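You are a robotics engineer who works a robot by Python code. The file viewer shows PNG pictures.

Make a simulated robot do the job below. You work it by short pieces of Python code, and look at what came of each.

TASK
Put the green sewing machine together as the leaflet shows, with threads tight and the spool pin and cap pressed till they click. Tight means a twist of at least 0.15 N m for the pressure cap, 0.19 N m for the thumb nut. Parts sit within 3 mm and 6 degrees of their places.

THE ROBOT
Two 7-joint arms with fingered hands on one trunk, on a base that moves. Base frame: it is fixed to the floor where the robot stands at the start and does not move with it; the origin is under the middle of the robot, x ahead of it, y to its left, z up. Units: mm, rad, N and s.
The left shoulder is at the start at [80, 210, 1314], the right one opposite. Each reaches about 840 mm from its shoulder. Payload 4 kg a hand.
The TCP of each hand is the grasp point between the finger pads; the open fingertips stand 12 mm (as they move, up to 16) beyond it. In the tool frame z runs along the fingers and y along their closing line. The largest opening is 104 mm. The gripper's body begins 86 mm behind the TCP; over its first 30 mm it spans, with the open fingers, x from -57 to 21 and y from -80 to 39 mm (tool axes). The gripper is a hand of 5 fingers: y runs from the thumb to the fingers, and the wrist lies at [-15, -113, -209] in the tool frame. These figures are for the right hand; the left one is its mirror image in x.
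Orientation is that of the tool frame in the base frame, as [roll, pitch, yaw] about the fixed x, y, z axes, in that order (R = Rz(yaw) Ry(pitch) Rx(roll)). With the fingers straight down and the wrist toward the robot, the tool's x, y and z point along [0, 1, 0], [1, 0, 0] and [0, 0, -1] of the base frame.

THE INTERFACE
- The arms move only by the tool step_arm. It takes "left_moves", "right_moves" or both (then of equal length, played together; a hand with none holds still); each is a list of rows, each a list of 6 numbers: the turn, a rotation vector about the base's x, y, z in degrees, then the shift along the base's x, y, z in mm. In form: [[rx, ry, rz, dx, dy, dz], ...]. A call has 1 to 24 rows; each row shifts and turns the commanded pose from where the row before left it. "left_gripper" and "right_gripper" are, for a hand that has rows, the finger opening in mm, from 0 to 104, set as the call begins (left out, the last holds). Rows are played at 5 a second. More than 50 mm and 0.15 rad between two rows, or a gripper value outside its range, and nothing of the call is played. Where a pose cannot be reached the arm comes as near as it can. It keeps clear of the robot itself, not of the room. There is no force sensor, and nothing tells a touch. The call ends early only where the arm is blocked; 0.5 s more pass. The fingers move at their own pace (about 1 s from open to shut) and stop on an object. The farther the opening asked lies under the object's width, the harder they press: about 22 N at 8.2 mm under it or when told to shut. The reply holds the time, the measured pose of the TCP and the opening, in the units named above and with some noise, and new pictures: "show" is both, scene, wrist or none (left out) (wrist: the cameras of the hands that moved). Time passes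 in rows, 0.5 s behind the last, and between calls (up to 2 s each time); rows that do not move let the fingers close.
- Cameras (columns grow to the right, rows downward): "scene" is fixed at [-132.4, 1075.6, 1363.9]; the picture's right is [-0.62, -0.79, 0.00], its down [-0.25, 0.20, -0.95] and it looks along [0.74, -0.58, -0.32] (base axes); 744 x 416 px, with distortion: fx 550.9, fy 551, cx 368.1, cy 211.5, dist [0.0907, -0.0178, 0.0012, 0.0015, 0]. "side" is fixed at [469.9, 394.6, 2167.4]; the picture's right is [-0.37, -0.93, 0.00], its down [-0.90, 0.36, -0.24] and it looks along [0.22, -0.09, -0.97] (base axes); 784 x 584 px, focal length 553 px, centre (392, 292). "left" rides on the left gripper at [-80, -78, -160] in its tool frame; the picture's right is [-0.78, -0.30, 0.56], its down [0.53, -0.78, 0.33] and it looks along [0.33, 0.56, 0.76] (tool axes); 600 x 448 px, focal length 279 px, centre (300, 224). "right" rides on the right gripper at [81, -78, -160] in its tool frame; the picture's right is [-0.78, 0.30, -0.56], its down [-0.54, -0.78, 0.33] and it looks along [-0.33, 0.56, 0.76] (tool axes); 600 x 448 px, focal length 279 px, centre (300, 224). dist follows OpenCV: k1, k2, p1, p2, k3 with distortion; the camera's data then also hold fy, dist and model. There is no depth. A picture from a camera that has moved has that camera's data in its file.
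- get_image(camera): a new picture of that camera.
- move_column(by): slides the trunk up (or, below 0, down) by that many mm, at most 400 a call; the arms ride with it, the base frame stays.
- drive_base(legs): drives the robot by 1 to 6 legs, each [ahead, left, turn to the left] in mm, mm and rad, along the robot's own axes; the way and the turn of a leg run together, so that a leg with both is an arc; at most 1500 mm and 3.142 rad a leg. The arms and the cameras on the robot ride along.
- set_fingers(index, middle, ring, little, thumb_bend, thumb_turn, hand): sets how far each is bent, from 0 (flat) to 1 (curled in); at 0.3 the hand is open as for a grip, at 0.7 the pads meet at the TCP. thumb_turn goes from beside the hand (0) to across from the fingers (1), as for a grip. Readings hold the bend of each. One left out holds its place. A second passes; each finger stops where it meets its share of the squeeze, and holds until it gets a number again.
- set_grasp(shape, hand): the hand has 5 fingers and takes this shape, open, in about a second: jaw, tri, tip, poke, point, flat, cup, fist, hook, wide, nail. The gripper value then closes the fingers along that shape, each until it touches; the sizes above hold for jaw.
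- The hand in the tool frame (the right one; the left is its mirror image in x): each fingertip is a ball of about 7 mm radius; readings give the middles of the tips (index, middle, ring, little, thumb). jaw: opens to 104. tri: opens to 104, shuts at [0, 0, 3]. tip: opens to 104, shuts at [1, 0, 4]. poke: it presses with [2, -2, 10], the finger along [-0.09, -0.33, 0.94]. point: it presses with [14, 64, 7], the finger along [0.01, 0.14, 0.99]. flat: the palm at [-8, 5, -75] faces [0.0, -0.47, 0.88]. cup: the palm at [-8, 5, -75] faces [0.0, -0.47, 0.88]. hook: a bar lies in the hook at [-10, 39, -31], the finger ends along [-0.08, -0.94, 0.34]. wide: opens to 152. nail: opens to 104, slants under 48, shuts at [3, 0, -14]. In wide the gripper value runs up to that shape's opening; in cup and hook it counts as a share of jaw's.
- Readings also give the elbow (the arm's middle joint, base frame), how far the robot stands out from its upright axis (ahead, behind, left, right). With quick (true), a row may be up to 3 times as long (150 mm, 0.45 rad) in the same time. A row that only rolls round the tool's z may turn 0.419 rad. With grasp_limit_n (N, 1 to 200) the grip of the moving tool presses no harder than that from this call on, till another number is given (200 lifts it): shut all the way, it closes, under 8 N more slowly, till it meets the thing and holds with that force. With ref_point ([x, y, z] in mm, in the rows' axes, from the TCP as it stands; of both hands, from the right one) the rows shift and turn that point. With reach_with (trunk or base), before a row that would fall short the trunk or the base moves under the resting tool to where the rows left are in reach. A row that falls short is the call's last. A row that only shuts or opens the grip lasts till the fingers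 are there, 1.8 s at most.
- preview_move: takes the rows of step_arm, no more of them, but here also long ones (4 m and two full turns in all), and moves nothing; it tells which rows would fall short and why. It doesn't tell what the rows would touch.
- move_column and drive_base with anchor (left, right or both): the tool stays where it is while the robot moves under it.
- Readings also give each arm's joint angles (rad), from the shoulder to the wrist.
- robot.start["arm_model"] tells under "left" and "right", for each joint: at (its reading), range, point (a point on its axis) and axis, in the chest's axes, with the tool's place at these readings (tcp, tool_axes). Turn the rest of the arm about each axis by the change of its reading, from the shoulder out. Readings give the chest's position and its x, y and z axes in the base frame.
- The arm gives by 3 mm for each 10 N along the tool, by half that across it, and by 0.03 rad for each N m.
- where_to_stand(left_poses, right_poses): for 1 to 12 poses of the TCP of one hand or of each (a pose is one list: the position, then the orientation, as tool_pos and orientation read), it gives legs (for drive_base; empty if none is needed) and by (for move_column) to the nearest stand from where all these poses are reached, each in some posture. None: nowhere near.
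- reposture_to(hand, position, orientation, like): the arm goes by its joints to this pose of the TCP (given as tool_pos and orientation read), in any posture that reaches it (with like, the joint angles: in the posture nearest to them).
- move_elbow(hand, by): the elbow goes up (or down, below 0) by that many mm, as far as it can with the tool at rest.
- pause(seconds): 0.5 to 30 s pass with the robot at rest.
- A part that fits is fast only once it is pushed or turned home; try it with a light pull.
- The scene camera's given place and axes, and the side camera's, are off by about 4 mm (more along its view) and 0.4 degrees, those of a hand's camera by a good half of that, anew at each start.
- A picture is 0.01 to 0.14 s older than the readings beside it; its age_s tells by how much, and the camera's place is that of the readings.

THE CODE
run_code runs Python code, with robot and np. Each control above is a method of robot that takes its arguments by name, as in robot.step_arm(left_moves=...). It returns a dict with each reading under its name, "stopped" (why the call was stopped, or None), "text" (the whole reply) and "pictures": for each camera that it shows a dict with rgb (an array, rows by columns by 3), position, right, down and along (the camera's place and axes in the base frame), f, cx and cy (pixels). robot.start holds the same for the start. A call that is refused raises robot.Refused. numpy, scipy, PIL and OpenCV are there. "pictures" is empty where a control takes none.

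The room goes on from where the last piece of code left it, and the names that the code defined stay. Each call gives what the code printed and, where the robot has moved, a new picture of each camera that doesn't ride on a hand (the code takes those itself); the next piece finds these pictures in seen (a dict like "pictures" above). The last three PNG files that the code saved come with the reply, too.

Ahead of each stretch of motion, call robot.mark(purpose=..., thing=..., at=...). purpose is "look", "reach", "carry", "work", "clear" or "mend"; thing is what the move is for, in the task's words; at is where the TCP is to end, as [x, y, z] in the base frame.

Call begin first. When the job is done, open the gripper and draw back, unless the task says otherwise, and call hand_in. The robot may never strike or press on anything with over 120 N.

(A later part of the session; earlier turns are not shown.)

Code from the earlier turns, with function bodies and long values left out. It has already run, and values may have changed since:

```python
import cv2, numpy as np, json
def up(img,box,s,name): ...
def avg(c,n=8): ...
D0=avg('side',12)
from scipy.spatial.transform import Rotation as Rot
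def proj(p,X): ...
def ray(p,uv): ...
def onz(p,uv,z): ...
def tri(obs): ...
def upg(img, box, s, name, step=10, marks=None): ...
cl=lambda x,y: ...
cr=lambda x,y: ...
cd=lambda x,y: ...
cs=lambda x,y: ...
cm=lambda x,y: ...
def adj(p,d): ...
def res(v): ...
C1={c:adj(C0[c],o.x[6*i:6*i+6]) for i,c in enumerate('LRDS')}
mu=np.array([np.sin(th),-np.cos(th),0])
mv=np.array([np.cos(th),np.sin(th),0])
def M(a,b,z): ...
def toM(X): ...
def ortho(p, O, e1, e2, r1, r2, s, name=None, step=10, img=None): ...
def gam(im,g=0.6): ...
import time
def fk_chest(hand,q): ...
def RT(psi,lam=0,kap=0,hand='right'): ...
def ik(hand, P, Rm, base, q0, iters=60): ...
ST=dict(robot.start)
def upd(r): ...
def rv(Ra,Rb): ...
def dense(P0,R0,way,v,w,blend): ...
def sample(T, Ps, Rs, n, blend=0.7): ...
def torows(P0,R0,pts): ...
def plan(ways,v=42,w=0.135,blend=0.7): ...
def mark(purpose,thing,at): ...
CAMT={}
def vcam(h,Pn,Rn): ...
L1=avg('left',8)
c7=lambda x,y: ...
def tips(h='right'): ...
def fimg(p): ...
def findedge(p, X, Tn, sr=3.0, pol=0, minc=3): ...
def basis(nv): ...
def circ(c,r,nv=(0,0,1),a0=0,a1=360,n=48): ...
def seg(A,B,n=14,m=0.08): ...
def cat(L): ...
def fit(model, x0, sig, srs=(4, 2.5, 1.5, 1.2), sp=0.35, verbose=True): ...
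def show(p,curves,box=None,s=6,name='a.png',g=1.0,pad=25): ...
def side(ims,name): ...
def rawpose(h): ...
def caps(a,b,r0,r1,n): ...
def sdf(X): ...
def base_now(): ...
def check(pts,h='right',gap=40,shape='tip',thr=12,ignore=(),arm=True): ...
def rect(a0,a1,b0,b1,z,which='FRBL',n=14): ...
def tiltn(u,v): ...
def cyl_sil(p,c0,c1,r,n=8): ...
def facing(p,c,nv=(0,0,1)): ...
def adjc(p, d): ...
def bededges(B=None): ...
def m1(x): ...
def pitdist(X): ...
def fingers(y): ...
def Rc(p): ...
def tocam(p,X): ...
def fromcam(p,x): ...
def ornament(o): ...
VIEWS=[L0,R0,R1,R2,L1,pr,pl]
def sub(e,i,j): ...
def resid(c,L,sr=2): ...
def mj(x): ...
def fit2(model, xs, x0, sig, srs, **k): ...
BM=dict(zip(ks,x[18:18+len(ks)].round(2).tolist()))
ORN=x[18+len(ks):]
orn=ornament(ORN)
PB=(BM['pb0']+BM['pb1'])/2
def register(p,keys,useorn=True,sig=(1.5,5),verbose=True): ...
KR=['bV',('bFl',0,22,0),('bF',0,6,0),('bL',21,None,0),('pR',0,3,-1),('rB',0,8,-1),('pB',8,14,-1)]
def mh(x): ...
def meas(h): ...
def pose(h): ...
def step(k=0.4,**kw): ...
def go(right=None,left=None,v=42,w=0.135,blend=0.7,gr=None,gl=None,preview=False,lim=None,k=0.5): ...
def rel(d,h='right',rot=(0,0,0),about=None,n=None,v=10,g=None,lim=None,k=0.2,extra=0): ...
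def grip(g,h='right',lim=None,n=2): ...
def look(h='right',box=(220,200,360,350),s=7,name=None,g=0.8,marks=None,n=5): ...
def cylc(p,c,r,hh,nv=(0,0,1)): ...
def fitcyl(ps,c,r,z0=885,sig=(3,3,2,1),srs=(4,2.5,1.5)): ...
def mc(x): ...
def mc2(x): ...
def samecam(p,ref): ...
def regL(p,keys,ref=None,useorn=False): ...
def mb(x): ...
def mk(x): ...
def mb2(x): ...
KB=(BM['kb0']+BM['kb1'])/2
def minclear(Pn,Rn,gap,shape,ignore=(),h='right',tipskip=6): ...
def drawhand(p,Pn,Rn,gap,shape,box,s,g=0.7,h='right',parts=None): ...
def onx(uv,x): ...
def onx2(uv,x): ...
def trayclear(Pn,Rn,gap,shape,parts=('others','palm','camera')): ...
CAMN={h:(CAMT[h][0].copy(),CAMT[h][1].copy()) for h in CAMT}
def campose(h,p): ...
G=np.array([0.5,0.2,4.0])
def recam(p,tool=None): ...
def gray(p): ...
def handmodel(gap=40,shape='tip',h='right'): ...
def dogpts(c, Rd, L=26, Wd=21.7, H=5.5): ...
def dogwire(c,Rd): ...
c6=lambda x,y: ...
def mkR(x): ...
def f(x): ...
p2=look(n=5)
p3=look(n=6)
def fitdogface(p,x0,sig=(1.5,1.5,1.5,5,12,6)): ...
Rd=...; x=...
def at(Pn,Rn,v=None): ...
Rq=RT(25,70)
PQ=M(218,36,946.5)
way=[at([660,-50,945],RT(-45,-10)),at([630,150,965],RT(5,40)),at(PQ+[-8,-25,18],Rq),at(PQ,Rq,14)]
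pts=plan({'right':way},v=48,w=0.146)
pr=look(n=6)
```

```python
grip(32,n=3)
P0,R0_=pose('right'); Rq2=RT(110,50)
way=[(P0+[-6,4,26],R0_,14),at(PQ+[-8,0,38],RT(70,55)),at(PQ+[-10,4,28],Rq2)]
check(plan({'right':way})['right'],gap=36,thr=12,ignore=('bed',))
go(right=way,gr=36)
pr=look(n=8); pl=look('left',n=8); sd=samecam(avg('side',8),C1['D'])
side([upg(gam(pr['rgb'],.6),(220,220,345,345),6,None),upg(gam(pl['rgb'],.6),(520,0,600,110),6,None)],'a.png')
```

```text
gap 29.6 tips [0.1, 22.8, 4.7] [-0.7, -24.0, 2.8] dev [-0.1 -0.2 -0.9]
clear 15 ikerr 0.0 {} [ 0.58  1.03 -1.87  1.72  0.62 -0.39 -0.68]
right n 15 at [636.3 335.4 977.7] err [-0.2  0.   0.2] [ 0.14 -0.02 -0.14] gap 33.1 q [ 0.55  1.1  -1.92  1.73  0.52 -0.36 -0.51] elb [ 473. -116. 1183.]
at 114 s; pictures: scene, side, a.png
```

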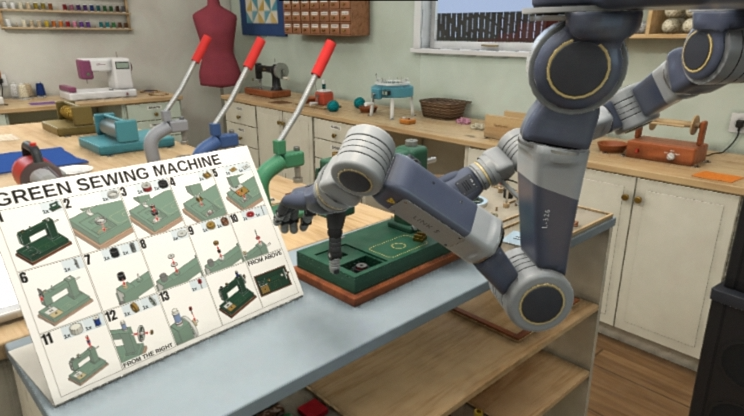

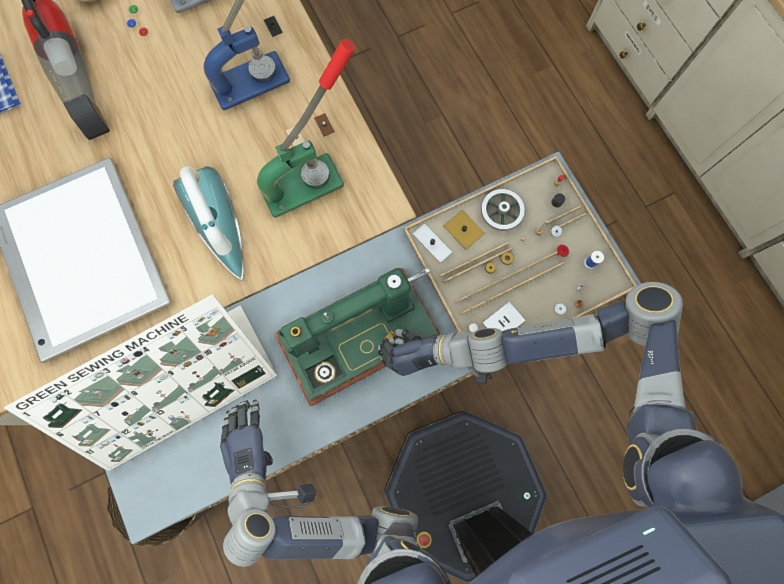

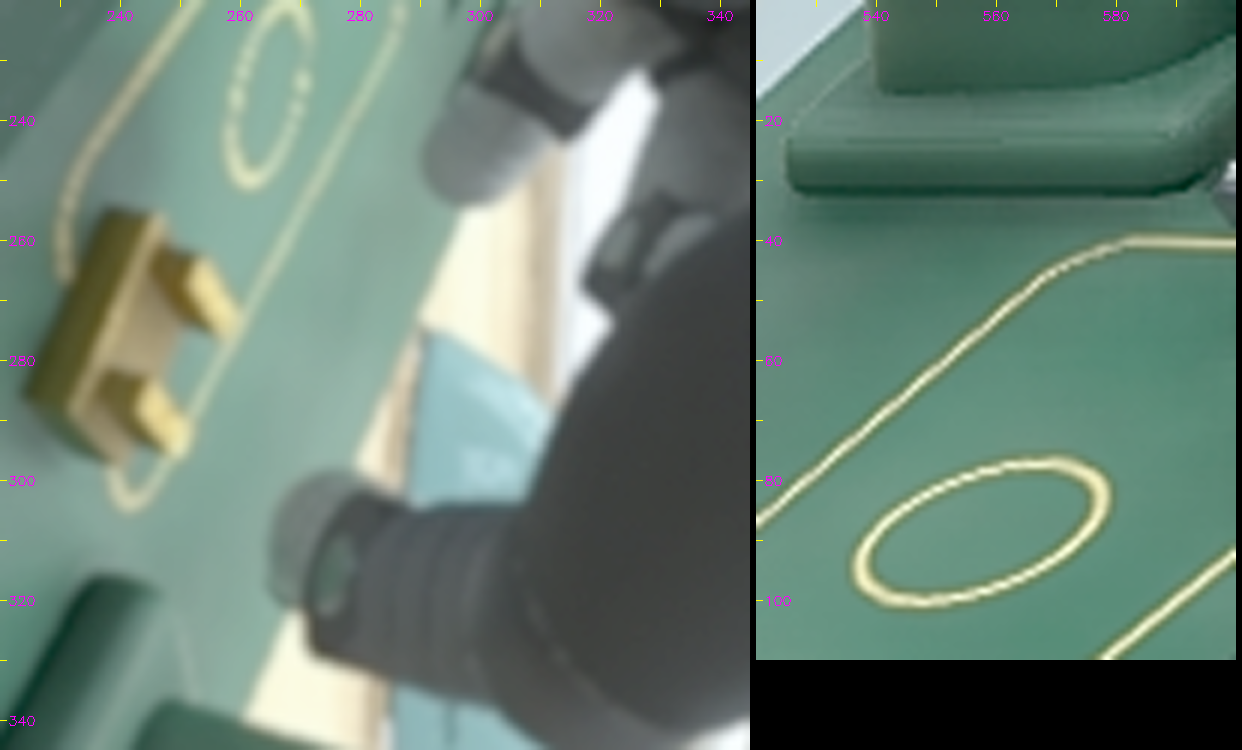

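```python
print(ORN)
prc=register(pr,['bV','bFl','bF'])
def dogedges(x,z0=930.5):
    a,b,hd,L,Wd,H,H2=x[:7]; Rd=Rot.from_euler('z',hd,degrees=True).as_matrix(); c=M(a,b,z0); P_=lambda u,v,w: c+Rd@[u,v,w]
    # u along the long axis (toward the index), v toward me
    E={'fb':seg(P_(-L/2,Wd/2,0),P_(L/2,Wd/2,0),12),'ft':seg(P_(-L/2,Wd/2,H),P_(L/2,Wd/2,H),12),'vl':seg(P_(L/2,Wd/2,0),P_(L/2,Wd/2,H),4,.2),'vr':seg(P_(-L/2,Wd/2,0),P_(-L/2,Wd/2,H),4,.2),
       'rt':seg(P_(-L/2,Wd/2,H),P_(-L/2,-Wd/2,H),8),'rb':seg(P_(-L/2,Wd/2,0),P_(-L/2,-Wd/2,0),8),'bt':seg(P_(-5,-Wd/2,H),P_(4,-Wd/2,H),5),'lt':seg(P_(L/2,Wd/2,H),P_(L/2,-Wd/2,H),8),'bt2':seg(P_(-L/2,-Wd/2,H),P_(L/2,-Wd/2,H),8)}
    for s in (1,-1):
        r_=[P_(s*8.3+dx,dy,H2) for dx,dy in ((2.1,9),(2.1,-9),(-2.1,-9),(-2.1,9))]
        for i in range(4): E['r%d%d'%(s,i)]=seg(r_[i],r_[(i+1)%4],6 if i%2==0 else 3)
    return E
c6=lambda x,y:(220+x/6,220+y/6)
A_=onz(prc,c6(107,212),930.5); B_=onz(prc,c6(25,392),930.5); print(toM(A_),toM(B_),np.linalg.norm(A_-B_),np.degrees(np.arctan2(*(A_-B_)[1::-1])))
hd=np.degrees(np.arctan2(*(A_-B_)[1::-1])); cc=toM((A_+B_)/2+10.8*np.array([np.sin(np.radians(hd)),-np.cos(np.radians(hd)),0]))
def md(x):
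    E=dogedges(x); return [(prc,E[k]) for k in ('fb','ft','vl','vr','rt','rb','bt','r10','r12','r-10','r-12')]
x=fit(md,[cc[0],cc[1],hd,25.8,21.5,6,12],[2,2,5,.5,.5,1,1],srs=(2,1.5,1.2)); XD=x
side([show(prc,list(dogedges(x).values()),(215,245,275,305),13,None,g=.6),show(sd,list(dogedges(x).values()),(372,322,402,352),26,None,g=.7)],'a.png')
```

```text
[106.223 218.     12.706  78.389   1.865 164.256  45.692  13.89 ]
reg [ 1.  -2.3  0.7  1.2 21.8 -0.1] (164, 0.19)
[210.411  24.599 930.5  ] [233.674  31.518 930.5  ] 24.270180378441033 113.31401821556608
fit [219.57  37.19 115.01  25.93  21.84   6.46  13.59] sd [0.14 0.26 0.44 0.16 0.44 0.11 0.17] n 71 med 0.15
at 114 s; pictures: a.png
```

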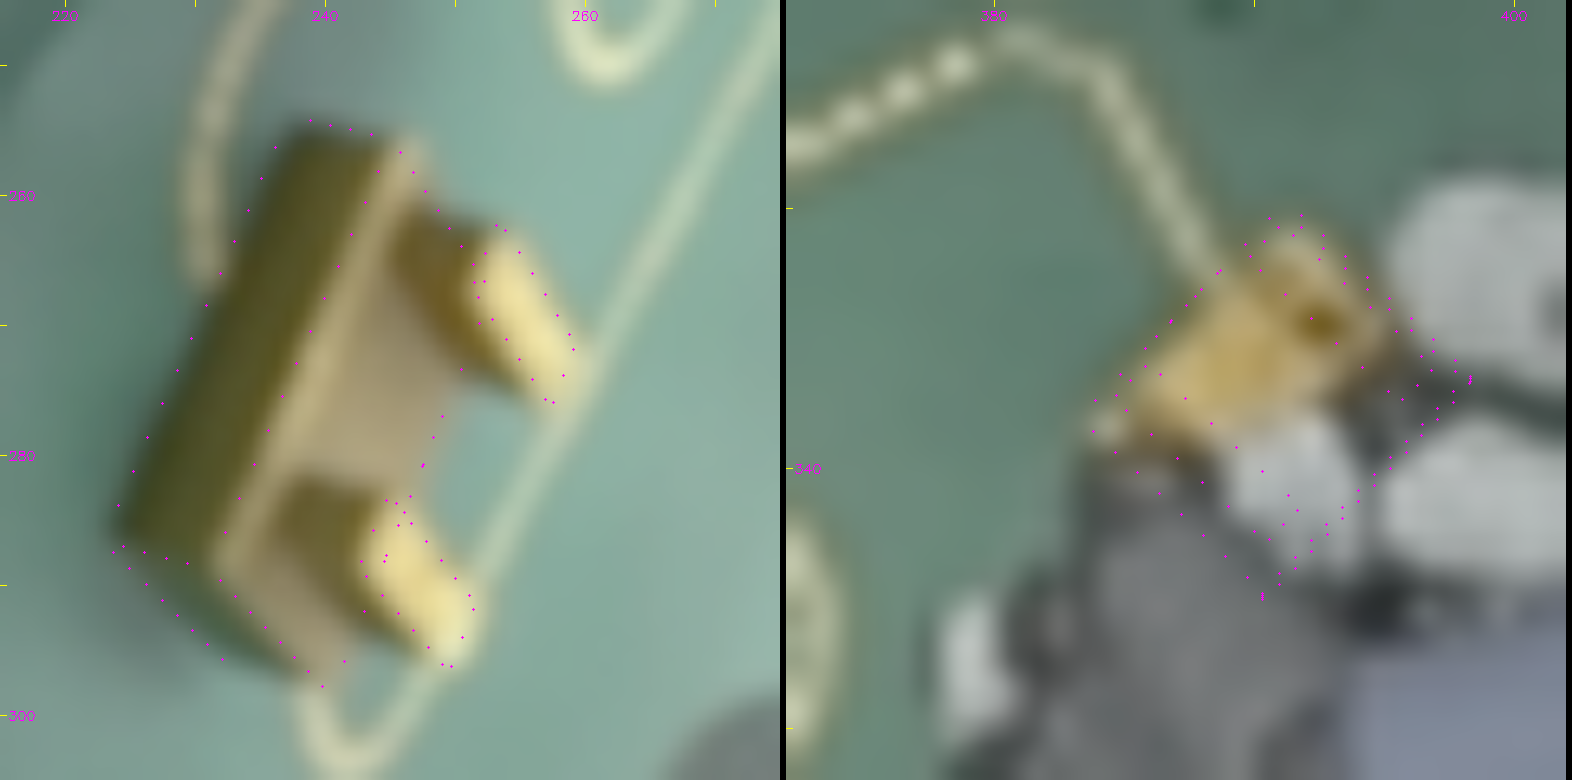

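```python
E=bededges(BM)
side([show(p,[e[0] for e in orn]+[E[k] for k in('bF','bFl','bV','pF','pL','rL','bL')],(130,130,330,330),4,None,g=.6) for p in (pr,prc)],'a.png')
def regD(p):
    q=samecam(p,C1['D'])
    x=fit2(lambda x:[(adjc(q,np.r_[x,0,0,0,0]),E[k]) for k in('bF','bL','pB','pL','pF')]+[(adjc(q,np.r_[x,0,0,0,0]),)+e for e in orn],np.zeros(2),np.zeros(2),[2,2],(1.5,1.2)); print(x,fit2.info); return adjc(q,np.r_[x,0,0,0,0])
DC=regD(D0); sd=samecam(sd,DC)
ortho(sd,M(0,0,937),mu,mv,(190,250),(10,70),12,'b.png',img=gam(sd['rgb'],.7));
```

```text
[0.862 0.145] (243, 0.4)
at 114 s; pictures: a.png, b.png
```

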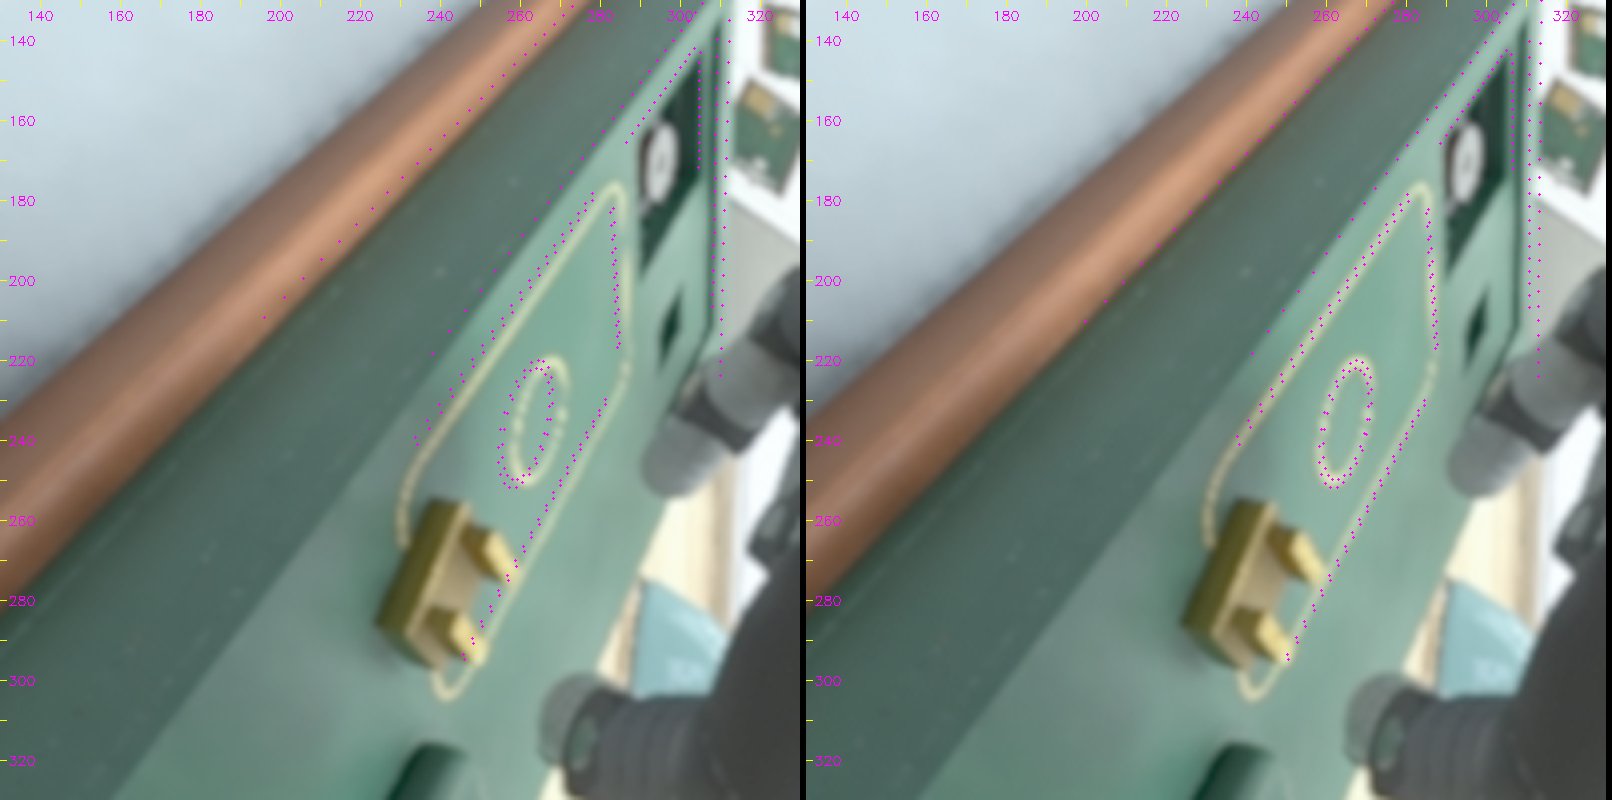

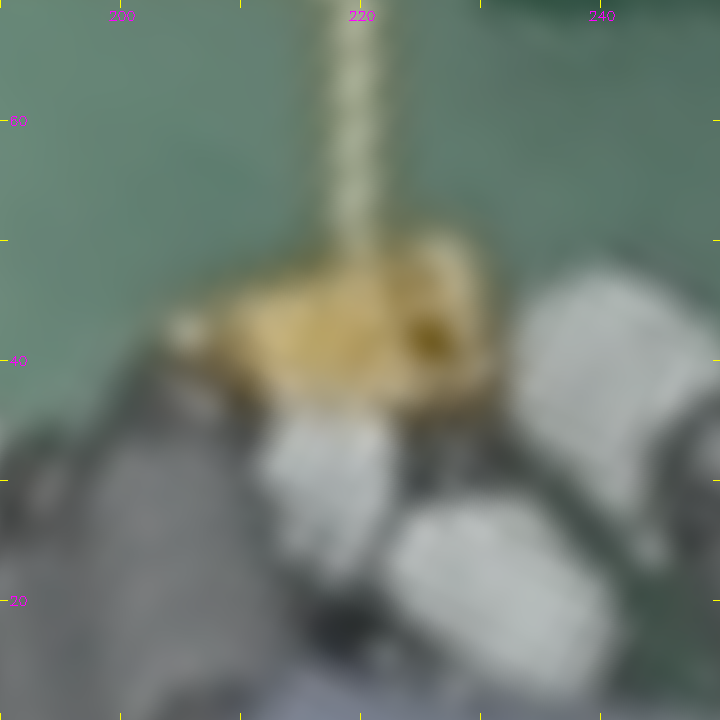

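```python
CAMT['right']=CAMN['right']; G=np.array([2.7,1.1,5.3]); HOFF=np.array([2.2,0.9,1.3])
_handmodel=handmodel
def handmodel(gap=40,shape='tip',h='right'):
    o=_handmodel(gap,shape,h)
    if h=='right':
        for k,v in o.items():
            if k!='camera': v[:,:3]+=HOFF
    return o
gcam=CAMN['right'][1].T@(G-CAMN['right'][0])
pr.update(vcam('right',*pr['tool'])); prc=register(pr,['bV','bFl','bF'],sig=(1.5,4))
print('pinch by camera',toM(fromcam(prc,gcam)),'by estimate',toM(pose('right')[0]+pose('right')[1]@G))
off=fromcam(prc,gcam)-(pose('right')[0]+pose('right')[1]@G)
x=fit(md,XD,[1,1,2,.5,.5,.5,.5],srs=(2,1.5,1.2))
hd=115.2; Rg=RT(hd+9,66); vd=np.array([-np.sin(np.radians(hd)),np.cos(np.radians(hd)),0])
PDg=M(219.6,36.8,939.0)+4*vd
way=[at(PDg+[0,0,12]+6*vd-off,Rg),at(PDg+[0,0,1.5]-off,Rg,7)]
check(plan({'right':way})['right'],gap=34,thr=8); go(right=way,preview=True)
for lam in (62,64,66,68):
    Rq=RT(96.75+9,lam); print(lam,[minclear(*at(M(53,KB-4,z),Rq),20,'tip') for z in (937,935)])
```

```text
reg [ 1.5 -2.6  2.8  1.8 19.9 -0.2] (167, 0.22)
pinch by camera [214.668  26.146 972.388] by estimate [212.041  25.848 972.089]
fit [219.19  37.32 115.14  25.91  22.3    6.5   13.63] sd [0.13 0.25 0.42 0.16 0.43 0.11 0.16] n 70 med 0.16
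clear 6 ikerr 0.0 {'index/bed': (np.float64(2.2), 5), 'thumb/bed': (np.float64(1.9), 5)} [ 0.63  1.05 -2.09  1.5   0.35  0.19 -0.69]
6 every row is in reach
right 
62 [(3.1, 'others/head'), (3.7, 'index/bed')]
64 [(4.8, 'index/bed'), (2.8, 'index/bed')]
66 [(3.8, 'index/bed'), (1.8, 'index/bed')]
68 [(2.8, 'index/bed'), (0.8, 'index/bed')]
at 114 s; pictures: scene, side
```

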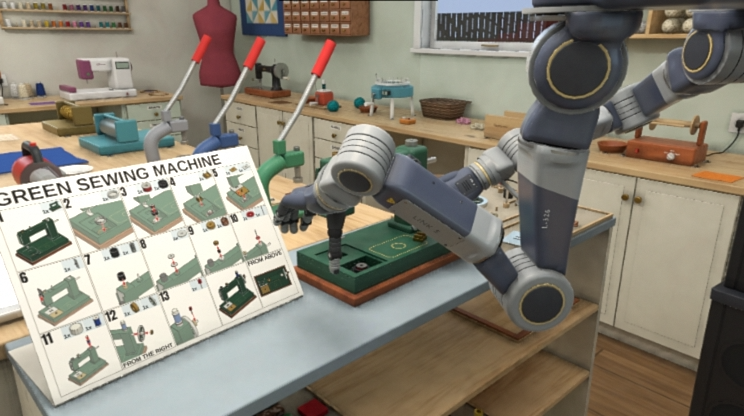

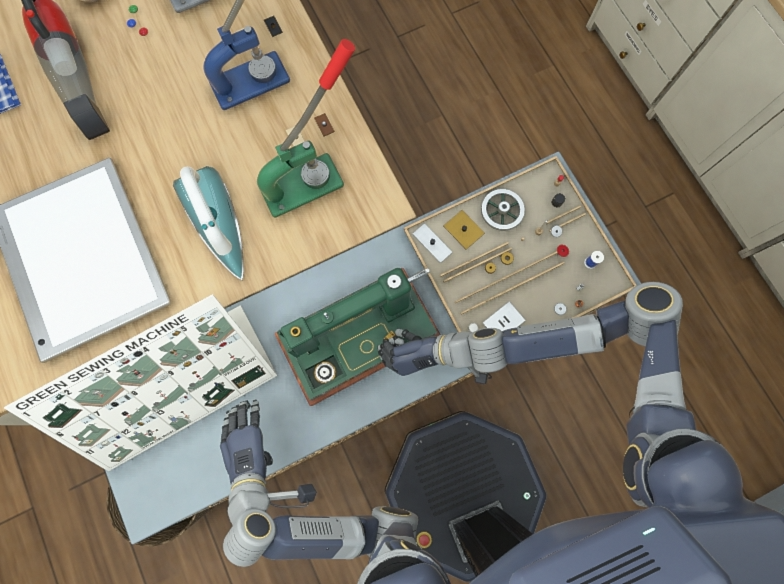

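```python
print(pr['raw']['position'],pr['position'],np.degrees(rv(Rc(pr),Rc(pr['raw']))))
q=dict(pr); q.update(pr['raw'])
side([show(p,[e[0] for e in orn]+[E[k] for k in('bF','bFl','bV','pF','pL','rL','bL','kL','kR','kF','kB','rB','pR','pB')],(180,110,330,320),5,None,g=.6) for p in (q,prc)],'a.png')
```

```text
[ 498.8  203.  1017.9] [ 499.193  202.252 1018.552] [ 0.152 -0.032 -0.079]
at 114 s; pictures: a.png
```

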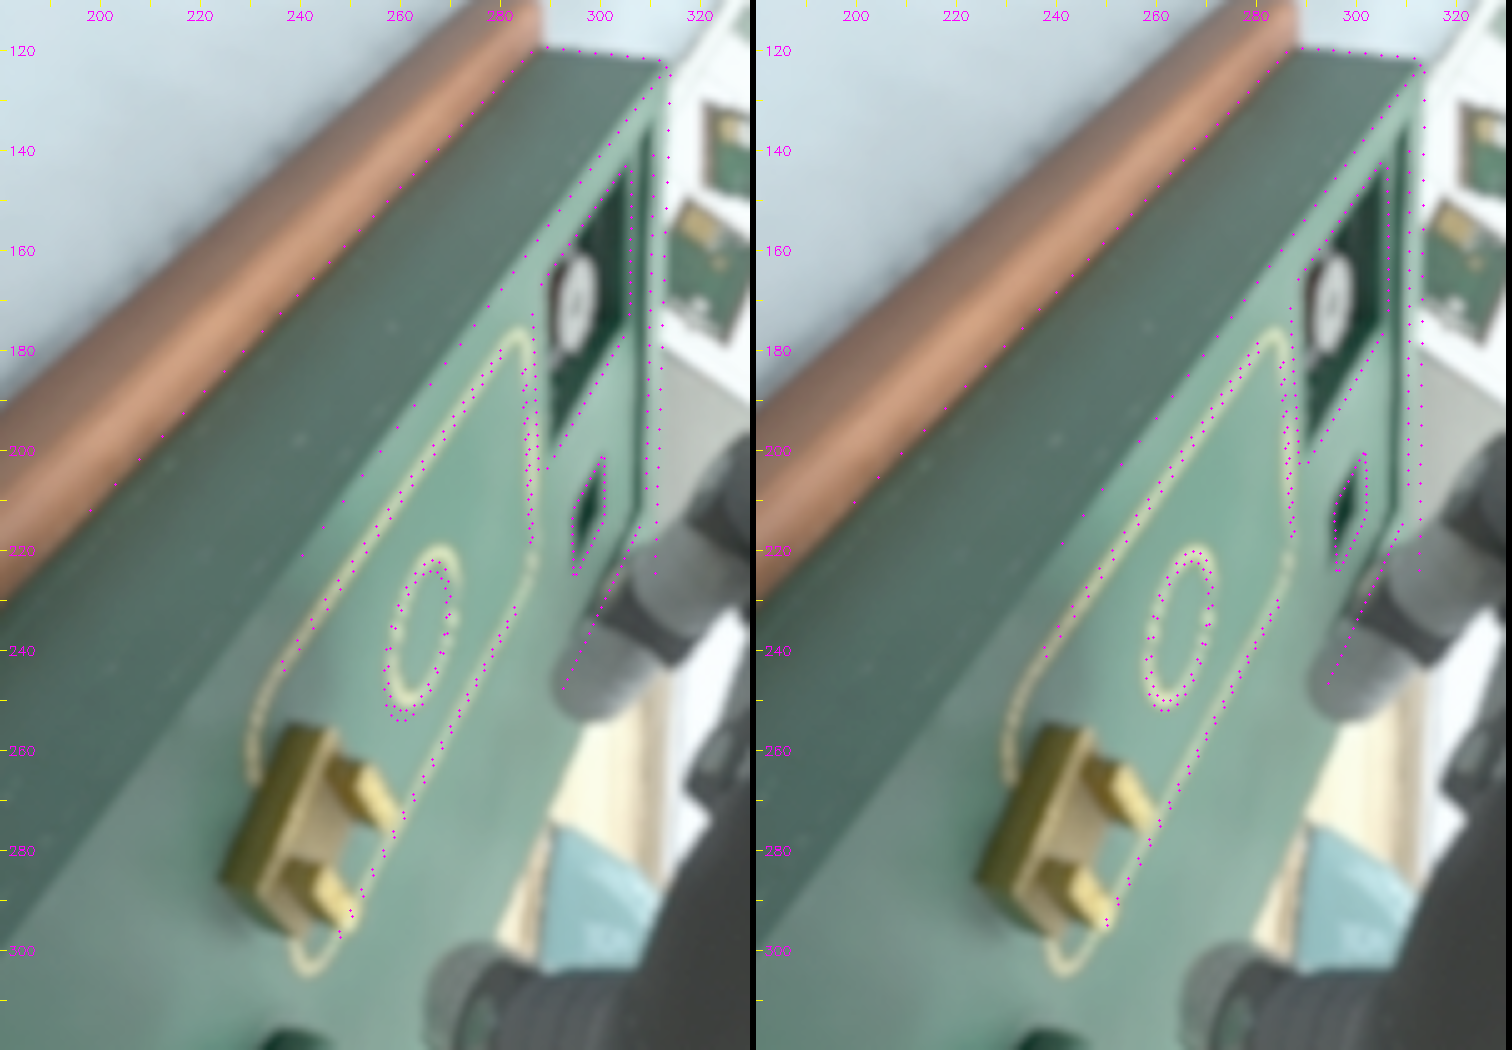

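```python
def spheres(h,tool,gap,shape='tip',extra=0):
    v=np.vstack([s for k,s in handmodel(gap,shape,h).items() if k!='camera']); S_=np.c_[tool[0]+v[:,:3]@tool[1].T,v[:,3]+2.5]
    if extra: S_=np.vstack([S_,np.r_[tool[0]+tool[1]@G-[0,0,4],extra]])
    return S_
OCC=[(20,78,78,127,1013,1122),(78,240,82,124,1063,1113),(238,292,77,129,931,1116),(228,302,65,141,931,944),(44,62,91,121,963,969),(49,57,95,119,965,1014)]
def visible(p,X,sph=None,occ=None):
    o=p['position']; D_=X-o; Ln=np.linalg.norm(D_,axis=1); D_=D_/Ln[:,None]; ok=(D_@p['along'])>0.3
    if sph is not None:
        C_=sph[:,:3]-o; t=np.clip(D_@C_.T,0,Ln[:,None]); d2=(C_**2).sum(1)[None]-2*t*(D_@C_.T)+t*t; ok&=~(d2<sph[None,:,3]**2).any(1)
    om=toM(o); dm=np.stack([D_@mu,D_@mv,D_[:,2]],1)
    for b in (OCC if occ is None else occ):
        b=np.array(b,float).reshape(3,2); t0=(b[:,0]-om)/dm; t1=(b[:,1]-om)/dm; a=np.minimum(t0,t1).max(1); c_=np.maximum(t0,t1).min(1); ok&=~((a<c_)&(a<Ln-3)&(c_>0))
    u=proj(p,X); H,Wd=p['rgb'].shape[:2]; return ok&(u[:,0]>4)&(u[:,0]<Wd-4)&(u[:,1]>4)&(u[:,1]<H-4)
def ornament(o):
    a0,a1,b0,b1,w,cr=o; L=[]; ca=(a0+a1)/2; cb=(b0+b1)/2; z=930.6
    for s,pol in ((-1,1),(1,-1)):
        d=s*w/2
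        L+=[(seg(M(a0+10,b0+d,z),M(a1-10,b0+d,z),14,0.02),pol),(seg(M(a1-10,b1-d,z),M(a0+10,b1-d,z),14,0.02),pol),(seg(M(a0+d,b1-10,z),M(a0+d,b0+10,z),10,0.02),pol),(seg(M(a1-d,b0+10,z),M(a1-d,b1-10,z),10,0.02),pol),(circ(M(ca,cb,z),cr-d,n=16),pol)]
    return L
def bedmodel(B,o,cam):
    E=bededges(B); m=toM(cam['position']); L=[(E['bF'],0),(E['bL'],0),(E['bV'],0),(E['bFl'],0),(E['bB'],0),(E['pB'],-1),(E['kB'],-1),(E['rB'],-1),(E['rlB'],1),(E['pF'],0)]
    if m[0]<20: L+=[(E['pR'],-1),(E['kR'],-1),(E['rR'],-1),(E['rlR'],1),(E['pL'],0),(E['kL'],0),(E['kF'],0),(E['rL'],0),(E['rF'],0)]
    else: L+=[(E['pL'],-1),(E['kL'],-1),(E['rL'],-1),(E['rlL'],1),(E['pR'],-1)]
    return L+ornament(o)
def masked(p,L,sph):
    return [visible(p,e[0][0],sph) for e in L]
def applym(c,L,mk_): return [(c,(e[0][0][k],e[0][1][k]),e[1]) for e,k in zip(L,mk_) if k.sum()>1]
def rawcam(p):
    q=dict(p); fimg(p); q['g']=p['g']
    if 'raw' in p: q.update(p['raw'])
    return q
RV=[]
for v in VIEWS:
    if 'tool' in v and v is not None and v['tips'][1][2]<-30:
        tl=campose('right',v); m=toM(tl[0])
        if -20<m[0]<260 and abs(m[1]-40)<60 and tl[1][2,0]<0.85 and not any(np.linalg.norm(tl[0]-t[1][0])<6 for t in RV): RV.append((rawcam(v),tl,v['tips'][0][1]-v['tips'][4][1]-15))
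print([toM(t[1][0]).round() for t in RV])
O6=np.array([105.8,219.3,12.7,78.4,1.87,13.9]); kb=['rw','rb1','pw','pb0','pb1','kw','kb0','kb1','a0','b0','b1','zr','zb','rb0']
cams=[(rawcam(L1),spheres('left',campose('left',L1),104,'jaw'),'l')]+[(v,spheres('right',tl,g,'tip',26),'r') for v,tl,g in RV]
masks=[masked(c,bedmodel(BM,O6,c),s) for c,s,_ in cams]
def mounted(c,d):
    Rm=Rc(c); return np.r_[Rm@d[:3],Rm@d[3:]]
def mj2(x):
    B=dict(BM); B.update(zip(kb,x[:len(kb)])); o=x[len(kb):len(kb)+6]; i=len(kb)+6; L=[]
    for j,(c,s,t) in enumerate(cams):
        d=x[i+12+6*j:i+18+6*j]+mounted(c,x[i:i+6] if t=='r' else x[i+6:i+12]); L+=applym(adjc(c,d),bedmodel(B,o,c),masks[j])
    return L
x0=np.r_[[BM[k] for k in kb],O6,np.zeros(12+6*len(cams))]; sg=np.r_[np.ones(len(kb)),1,1,1,1,.2,.3,[2]*3+[4]*3,[2]*3+[4]*3,([0.9]*3+[2]*3)*len(cams)]
t0=time.time(); XJ=fit2(mj2,x0,x0,sg,(3.5,2,1.3)); print(time.time()-t0,fit2.info)
print(dict(zip(kb,XJ[:len(kb)].round(2).tolist())),XJ[len(kb):len(kb)+6]); print(XJ[len(kb)+6:].reshape(-1,6).round(1))
```

```text
[array([ 55.,  41., 938.]), array([ 50.,  38., 931.]), array([105.,  15., 975.]), array([121.,   6., 982.]), array([119.,  27., 949.]), array([215.,  36., 946.]), array([213.,  24., 977.])]
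27.18458604812622 (1564, 0.19)
{'rw': 41.45, 'rb1': 131.27, 'pw': 35.6, 'pb0': 17.29, 'pb1': 64.17, 'kw': 13.38, 'kb0': 90.16, 'kb1': 112.55, 'a0': -1.83, 'b0': 0.3, 'b1': 168.79, 'zr': 926.41, 'zb': 896.15, 'rb0': 8.7} [105.618 220.813  13.036  77.974   2.223  13.796]
[[-0.4  2.7  0.7  8.   1.2  2.1]
 [ 1.8  0.6  2.4  1.9  0.1  1.6]
 [ 0.2 -0.1 -0.6  0.2 -0.2 -0.5]
 [ 0.1  1.1 -0.7  1.2 -1.5  0.4]
 [ 0.  -1.  -1.4  1.7 -0.7 -1.7]
 [ 0.1 -0.   1.1  1.4  2.4  0.4]
 [-0.3  0.3  0.7  0.2  1.3  0.3]
 [ 1.8 -0.  -0.4 -0.9 -2.7  0.3]
 [ 1.4  0.3 -0.4  1.5  5.8  3. ]
 [-0.8 -2.   0.   2.2 -0.4 -2.7]]
at 114 s; pictures: none, as the robot has not moved
```

```python
import inspect
print(BM); print(KB,PB); print(dict(zip(kb,np.round(XJ[:len(kb)],2))))
print(pose('right'), ST.keys())
```

```text
{'rw': 41.72, 'rb0': 8.54, 'rb1': 131.88, 'pw': 36.16, 'pb0': 16.92, 'pb1': 64.73, 'kw': 13.51, 'kb0': 90.63, 'kb1': 113.21, 'a0': -2.39, 'b0': 0.14, 'b1': 169.99, 'zr': 926.44, 'zf': 902.43, 'zk': 918.69, 'ro': 23.97, 'zo': 906.91, 'zb': 895.47}
101.91999999999999 40.825
{'rw': np.float64(41.45), 'rb1': np.float64(131.27), 'pw': np.float64(35.6), 'pb0': np.float64(17.29), 'pb1': np.float64(64.17), 'kw': np.float64(13.38), 'kb0': np.float64(90.16), 'kb1': np.float64(112.55), 'a0': np.float64(-1.83), 'b0': np.float64(0.3), 'b1': np.float64(168.79), 'zr': np.float64(926.41), 'zb': np.float64(896.15), 'rb0': np.float64(8.7)}
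(array([636.38 , 335.334, 977.562]), array([[-0.604, -0.341,  0.72 ],
       [-0.218,  0.94 ,  0.262],
       [-0.766,  0.001, -0.642]])) dict_keys(['stopped', 'text', 'clock', 'left_tool_pos', 'left_orientation', 'left_finger_gap', 'left_shape', 'left_bend', 'left_fingertips', 'left_joint angles', 'left_elbow', 'right_tool_pos', 'right_orientation', 'right_finger_gap', 'right_shape', 'right_bend', 'right_fingertips', 'right_joint angles', 'right_elbow', 'trunk travel left (down, up)', 'robot x, y, heading', 'stands out', 'chest position', 'chest axes', 'pictures', 'arm_model', "left joints allow a turn about the tool's z of", "right joints allow a turn about the tool's z of"])
at 114 s; pictures: none, as the robot has not moved
```

```python
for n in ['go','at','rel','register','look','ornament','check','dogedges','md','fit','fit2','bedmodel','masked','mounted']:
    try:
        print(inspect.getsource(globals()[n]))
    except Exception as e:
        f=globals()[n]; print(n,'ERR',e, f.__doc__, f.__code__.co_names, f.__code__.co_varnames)
print(list(VIEWS.keys()))
pr=look('right',box=(0,0,600,448),s=2,name='r.png')
pl=look('left',box=(0,0,600,448),s=2,name='l.png')
```

```text
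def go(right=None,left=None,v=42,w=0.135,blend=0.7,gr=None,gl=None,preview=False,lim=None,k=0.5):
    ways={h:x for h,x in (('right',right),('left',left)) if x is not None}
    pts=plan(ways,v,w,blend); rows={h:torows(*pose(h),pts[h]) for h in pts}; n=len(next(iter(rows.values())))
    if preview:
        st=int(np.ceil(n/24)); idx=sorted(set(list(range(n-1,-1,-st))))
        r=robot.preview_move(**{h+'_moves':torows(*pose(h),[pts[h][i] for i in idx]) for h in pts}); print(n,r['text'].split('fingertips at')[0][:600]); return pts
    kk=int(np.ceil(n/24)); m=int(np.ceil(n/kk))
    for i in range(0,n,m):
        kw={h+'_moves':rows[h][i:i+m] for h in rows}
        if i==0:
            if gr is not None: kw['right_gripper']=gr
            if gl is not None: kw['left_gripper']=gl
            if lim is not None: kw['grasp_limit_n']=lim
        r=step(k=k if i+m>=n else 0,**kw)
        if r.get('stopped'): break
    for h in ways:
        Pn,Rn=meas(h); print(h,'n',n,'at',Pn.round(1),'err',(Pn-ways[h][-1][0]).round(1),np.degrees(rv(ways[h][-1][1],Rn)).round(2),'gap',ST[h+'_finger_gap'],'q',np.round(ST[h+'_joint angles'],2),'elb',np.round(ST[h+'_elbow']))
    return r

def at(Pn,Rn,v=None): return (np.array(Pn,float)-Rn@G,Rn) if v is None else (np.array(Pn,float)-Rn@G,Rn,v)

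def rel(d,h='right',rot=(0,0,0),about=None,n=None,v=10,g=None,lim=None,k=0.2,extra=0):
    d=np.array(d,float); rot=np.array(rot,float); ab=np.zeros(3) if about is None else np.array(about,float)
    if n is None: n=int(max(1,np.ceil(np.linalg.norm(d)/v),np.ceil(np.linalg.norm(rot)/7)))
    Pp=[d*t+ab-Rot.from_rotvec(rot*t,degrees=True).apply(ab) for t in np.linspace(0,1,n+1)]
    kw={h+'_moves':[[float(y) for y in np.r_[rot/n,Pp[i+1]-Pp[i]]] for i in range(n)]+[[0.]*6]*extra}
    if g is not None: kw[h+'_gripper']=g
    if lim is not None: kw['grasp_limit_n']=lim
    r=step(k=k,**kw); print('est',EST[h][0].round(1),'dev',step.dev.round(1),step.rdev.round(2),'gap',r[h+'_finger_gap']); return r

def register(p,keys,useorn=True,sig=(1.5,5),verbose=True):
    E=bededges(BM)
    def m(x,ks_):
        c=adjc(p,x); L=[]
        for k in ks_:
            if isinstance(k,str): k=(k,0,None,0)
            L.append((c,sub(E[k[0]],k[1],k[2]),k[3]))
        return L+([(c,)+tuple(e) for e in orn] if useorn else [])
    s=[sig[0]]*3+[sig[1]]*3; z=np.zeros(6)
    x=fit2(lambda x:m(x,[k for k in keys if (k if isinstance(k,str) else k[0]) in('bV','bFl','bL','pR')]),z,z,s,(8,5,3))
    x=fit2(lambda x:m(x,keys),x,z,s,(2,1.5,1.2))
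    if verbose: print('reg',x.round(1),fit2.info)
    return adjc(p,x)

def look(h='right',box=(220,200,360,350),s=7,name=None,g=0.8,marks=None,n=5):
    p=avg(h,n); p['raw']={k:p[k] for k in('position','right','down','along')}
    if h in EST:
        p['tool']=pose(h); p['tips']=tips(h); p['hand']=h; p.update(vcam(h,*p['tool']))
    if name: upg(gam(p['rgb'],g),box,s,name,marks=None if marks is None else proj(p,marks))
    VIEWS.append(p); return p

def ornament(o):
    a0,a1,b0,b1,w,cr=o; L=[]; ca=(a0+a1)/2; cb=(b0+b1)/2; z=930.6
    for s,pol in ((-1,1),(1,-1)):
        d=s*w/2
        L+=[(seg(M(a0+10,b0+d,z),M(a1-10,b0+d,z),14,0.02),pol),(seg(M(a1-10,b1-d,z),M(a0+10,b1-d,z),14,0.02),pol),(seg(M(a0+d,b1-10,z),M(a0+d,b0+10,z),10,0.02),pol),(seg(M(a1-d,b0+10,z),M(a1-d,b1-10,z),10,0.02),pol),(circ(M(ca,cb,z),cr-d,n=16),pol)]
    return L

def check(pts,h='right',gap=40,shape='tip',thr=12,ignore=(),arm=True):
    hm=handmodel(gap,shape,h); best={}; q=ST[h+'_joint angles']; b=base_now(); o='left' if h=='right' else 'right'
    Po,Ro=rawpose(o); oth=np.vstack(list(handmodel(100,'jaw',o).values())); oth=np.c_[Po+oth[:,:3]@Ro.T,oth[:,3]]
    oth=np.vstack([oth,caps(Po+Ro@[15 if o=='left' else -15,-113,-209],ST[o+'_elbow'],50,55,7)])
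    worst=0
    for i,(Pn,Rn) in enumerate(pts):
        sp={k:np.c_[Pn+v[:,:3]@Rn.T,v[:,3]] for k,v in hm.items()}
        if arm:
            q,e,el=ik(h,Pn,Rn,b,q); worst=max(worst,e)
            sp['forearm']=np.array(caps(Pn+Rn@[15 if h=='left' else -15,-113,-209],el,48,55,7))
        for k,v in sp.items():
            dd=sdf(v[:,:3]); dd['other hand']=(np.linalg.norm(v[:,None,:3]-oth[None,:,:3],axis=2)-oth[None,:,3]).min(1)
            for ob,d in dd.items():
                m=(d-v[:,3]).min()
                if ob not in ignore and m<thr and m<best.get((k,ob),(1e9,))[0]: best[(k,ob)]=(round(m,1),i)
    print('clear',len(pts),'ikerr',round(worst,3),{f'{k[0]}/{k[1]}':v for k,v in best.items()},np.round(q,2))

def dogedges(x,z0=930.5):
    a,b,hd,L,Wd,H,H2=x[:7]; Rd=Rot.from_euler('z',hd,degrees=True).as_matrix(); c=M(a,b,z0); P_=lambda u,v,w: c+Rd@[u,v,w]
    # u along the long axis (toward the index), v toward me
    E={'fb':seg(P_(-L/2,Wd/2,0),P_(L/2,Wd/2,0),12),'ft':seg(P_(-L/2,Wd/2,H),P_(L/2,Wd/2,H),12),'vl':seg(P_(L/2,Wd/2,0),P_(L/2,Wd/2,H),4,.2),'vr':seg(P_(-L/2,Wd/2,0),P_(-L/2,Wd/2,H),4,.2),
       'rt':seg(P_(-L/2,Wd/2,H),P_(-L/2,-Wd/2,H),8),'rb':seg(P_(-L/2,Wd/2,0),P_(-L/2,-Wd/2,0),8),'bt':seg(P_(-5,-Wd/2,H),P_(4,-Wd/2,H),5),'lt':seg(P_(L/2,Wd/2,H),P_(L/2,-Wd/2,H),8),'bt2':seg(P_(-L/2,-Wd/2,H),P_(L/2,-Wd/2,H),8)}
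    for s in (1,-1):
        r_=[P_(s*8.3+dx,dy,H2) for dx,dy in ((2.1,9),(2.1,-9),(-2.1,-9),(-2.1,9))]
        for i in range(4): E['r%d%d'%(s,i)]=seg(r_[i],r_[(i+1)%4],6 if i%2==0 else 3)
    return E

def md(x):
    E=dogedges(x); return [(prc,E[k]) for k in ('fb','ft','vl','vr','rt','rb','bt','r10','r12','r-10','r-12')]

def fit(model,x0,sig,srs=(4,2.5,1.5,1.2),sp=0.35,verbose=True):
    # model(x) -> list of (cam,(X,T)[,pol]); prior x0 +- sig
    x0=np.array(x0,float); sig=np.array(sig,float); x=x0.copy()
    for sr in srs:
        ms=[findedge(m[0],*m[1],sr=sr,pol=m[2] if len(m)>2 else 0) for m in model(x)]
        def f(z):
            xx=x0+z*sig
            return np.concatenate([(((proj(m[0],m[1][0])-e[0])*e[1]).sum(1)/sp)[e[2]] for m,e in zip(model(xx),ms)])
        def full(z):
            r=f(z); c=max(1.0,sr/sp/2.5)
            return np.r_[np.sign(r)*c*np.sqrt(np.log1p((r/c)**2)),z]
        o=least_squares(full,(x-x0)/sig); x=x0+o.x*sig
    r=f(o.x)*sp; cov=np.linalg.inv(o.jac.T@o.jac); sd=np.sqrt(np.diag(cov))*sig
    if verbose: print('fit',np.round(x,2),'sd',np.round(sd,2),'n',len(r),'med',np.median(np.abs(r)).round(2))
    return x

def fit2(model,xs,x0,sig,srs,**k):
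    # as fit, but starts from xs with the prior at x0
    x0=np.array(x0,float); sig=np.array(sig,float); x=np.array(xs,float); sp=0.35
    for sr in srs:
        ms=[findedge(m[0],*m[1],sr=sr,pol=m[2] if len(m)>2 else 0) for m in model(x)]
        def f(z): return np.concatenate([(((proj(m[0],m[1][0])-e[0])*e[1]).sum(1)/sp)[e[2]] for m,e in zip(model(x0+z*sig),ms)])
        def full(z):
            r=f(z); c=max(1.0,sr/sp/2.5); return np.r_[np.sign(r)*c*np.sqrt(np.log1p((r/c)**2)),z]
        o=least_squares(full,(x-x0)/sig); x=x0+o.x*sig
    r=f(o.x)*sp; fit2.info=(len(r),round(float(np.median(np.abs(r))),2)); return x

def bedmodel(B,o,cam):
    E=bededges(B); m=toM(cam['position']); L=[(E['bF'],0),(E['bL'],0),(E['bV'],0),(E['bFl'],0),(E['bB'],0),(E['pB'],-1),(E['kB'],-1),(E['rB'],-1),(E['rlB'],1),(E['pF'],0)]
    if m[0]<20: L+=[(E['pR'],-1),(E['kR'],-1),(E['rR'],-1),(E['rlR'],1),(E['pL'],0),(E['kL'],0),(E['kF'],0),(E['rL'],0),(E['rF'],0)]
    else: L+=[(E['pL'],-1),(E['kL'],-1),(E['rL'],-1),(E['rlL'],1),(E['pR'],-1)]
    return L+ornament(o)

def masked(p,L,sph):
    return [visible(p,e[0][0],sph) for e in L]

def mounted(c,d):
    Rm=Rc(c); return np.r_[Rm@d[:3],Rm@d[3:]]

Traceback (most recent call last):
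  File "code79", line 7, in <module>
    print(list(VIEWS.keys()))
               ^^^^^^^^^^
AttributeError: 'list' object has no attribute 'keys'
at 114 s; pictures: none, as the robot has not moved
```

```python
pr=look('right',box=(0,0,600,448),s=2,name='r.png')
pl=look('left',box=(0,0,600,448),s=2,name='l.png')
```

```text
at 114 s; pictures: r.png, l.png
```

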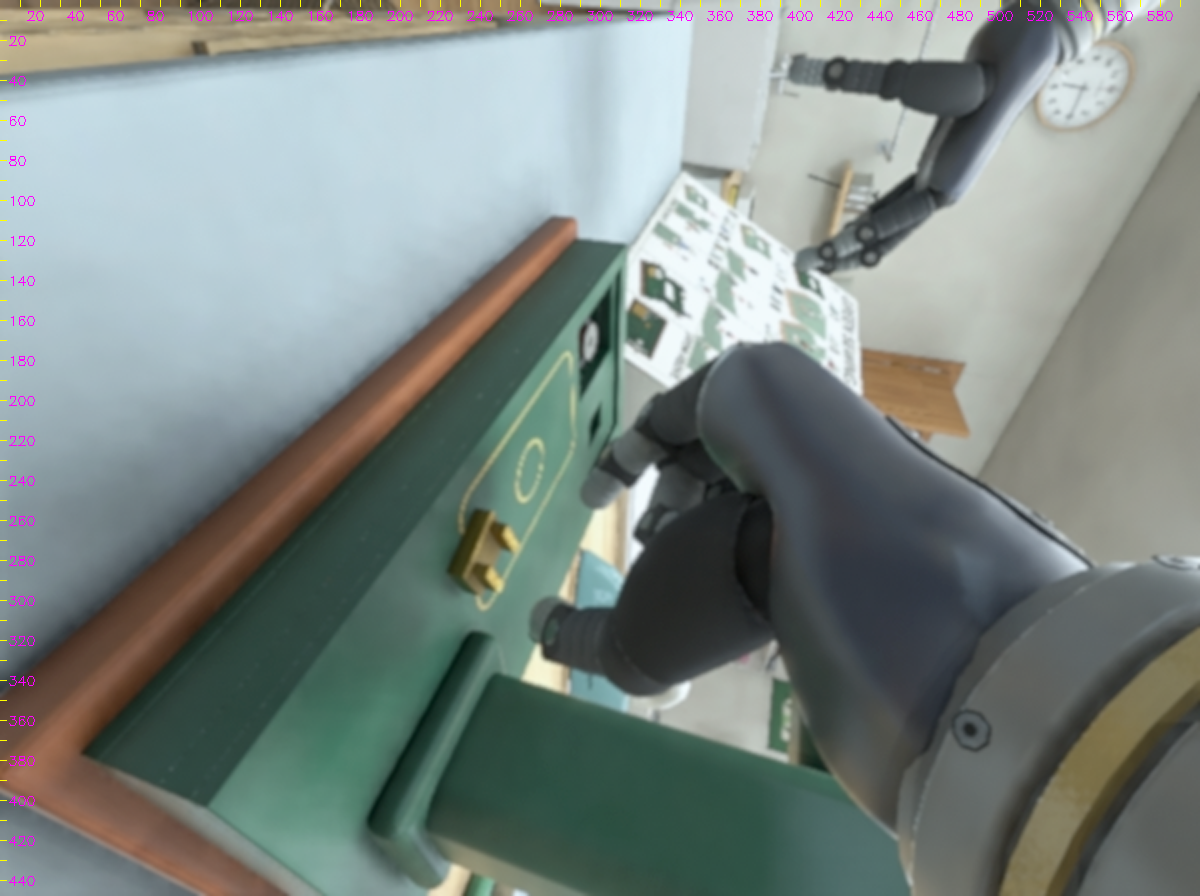

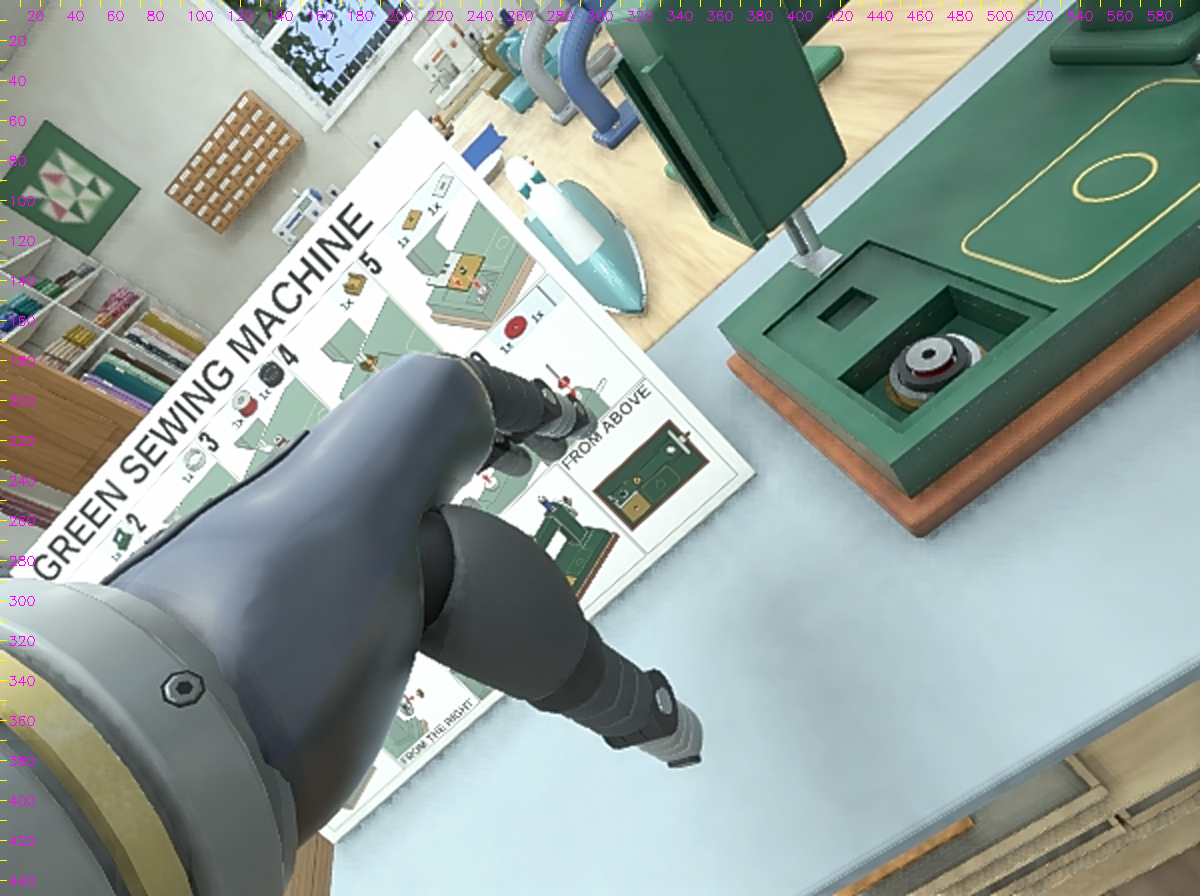

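```python
for k,v in zip(kb,XJ[:len(kb)]): BM[k]=float(v)
orn=ornament([105.6,220.2,13.0,78.0,2.2,13.8])
KB=(BM['kb0']+BM['kb1'])/2
print(KB, G, gcam, CAMN, CAMT)
```

```text
101.35659267682647 [2.7 1.1 5.3] [ -7.894  34.958 195.951] {'left': (array([ -80.5,  -78.3, -160. ]), array([[-0.776,  0.536,  0.333],
       [-0.298, -0.776,  0.556],
       [ 0.556,  0.332,  0.762]])), 'right': (array([  80.5,  -78.3, -160. ]), array([[-0.776, -0.536, -0.333],
       [ 0.298, -0.776,  0.556],
       [-0.556,  0.332,  0.762]]))} {'left': (array([ -80.5,  -78.3, -160. ]), array([[-0.776,  0.536,  0.333],
       [-0.298, -0.776,  0.556],
       [ 0.556,  0.332,  0.762]])), 'right': (array([  80.5,  -78.3, -160. ]), array([[-0.776, -0.536, -0.333],
       [ 0.298, -0.776,  0.556],
       [-0.556,  0.332,  0.762]]))}
at 114 s; pictures: none, as the robot has not moved
```

```python
print(KR)
def regv(p,mount,sig=(1.0,2.5),srs=(5,3,2,1.5,1.2),extra=0,verbose=True):
    # register a hand-camera view on the bed (auto-masked), prior = nominal pose + mount offset
    h=p['hand']; c0=adjc(p,mounted(p,np.array(mount,float)))
    sph=np.vstack([spheres(hh,p['tool'] if hh==h else pose(hh),ST[hh+'_finger_gap'],ST[hh+'_shape'] if ST[hh+'_shape'] in('tip','nail','tri') else 'jaw',extra if hh=='right' else 0) for hh in('left','right')])
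    L0=bedmodel(BM,ORN,c0); mk_=masked(c0,L0,sph)
    def m(x):
        c=adjc(c0,x); return applym(c,L0,mk_)
    z=np.zeros(6); x=fit2(m,z,z,[sig[0]]*3+[sig[1]]*3,srs)
    if verbose: print('reg',x.round(1),fit2.info)
    q=adjc(c0,x); q['curves']=[e[1] for e in m(x)]; return q
ORN=[105.6,220.2,13.0,78.0,2.2,13.8]
MR=[-0.4,2.7,0.7,8.0,1.2,2.1]; ML=[1.8,0.6,2.4,1.9,0.1,1.6]
prc=regv(pr,MR)
xd=fit(md,[219.6,36.8,115.2,25.9,21.8,6.5,13.5],[2,2,4,0.3,0.3,0.3,0.3],srs=(2.5,1.5,1.2))
show(prc,prc['curves']+list(dogedges(xd).values()),box=(170,130,330,330),s=6,name='a.png',g=0.8)
print(tocam(prc,pose('right')[0]+pose('right')[1]@G), gcam)
print('pinch by vision',toM(fromcam(prc,gcam)),'by EST',toM(pose('right')[0]+pose('right')[1]@G))
```

```text
['bV', ('bFl', 0, 22, 0), ('bF', 0, 6, 0), ('bL', 21, None, 0), ('pR', 0, 3, -1), ('rB', 0, 8, -1), ('pB', 8, 14, -1)]
reg [-2.  -1.1 -0.2  3.2 -3.  -5.7] (262, 0.24)
fit [218.02  37.82 115.58  25.87  21.55   6.36  13.7 ] sd [0.12 0.21 0.43 0.14 0.28 0.1  0.15] n 71 med 0.17
[ -7.753  33.736 197.12 ] [ -7.894  34.958 195.951]
pinch by vision [213.688  26.02  972.46 ] by EST [212.041  25.848 972.089]
at 114 s; pictures: a.png
```

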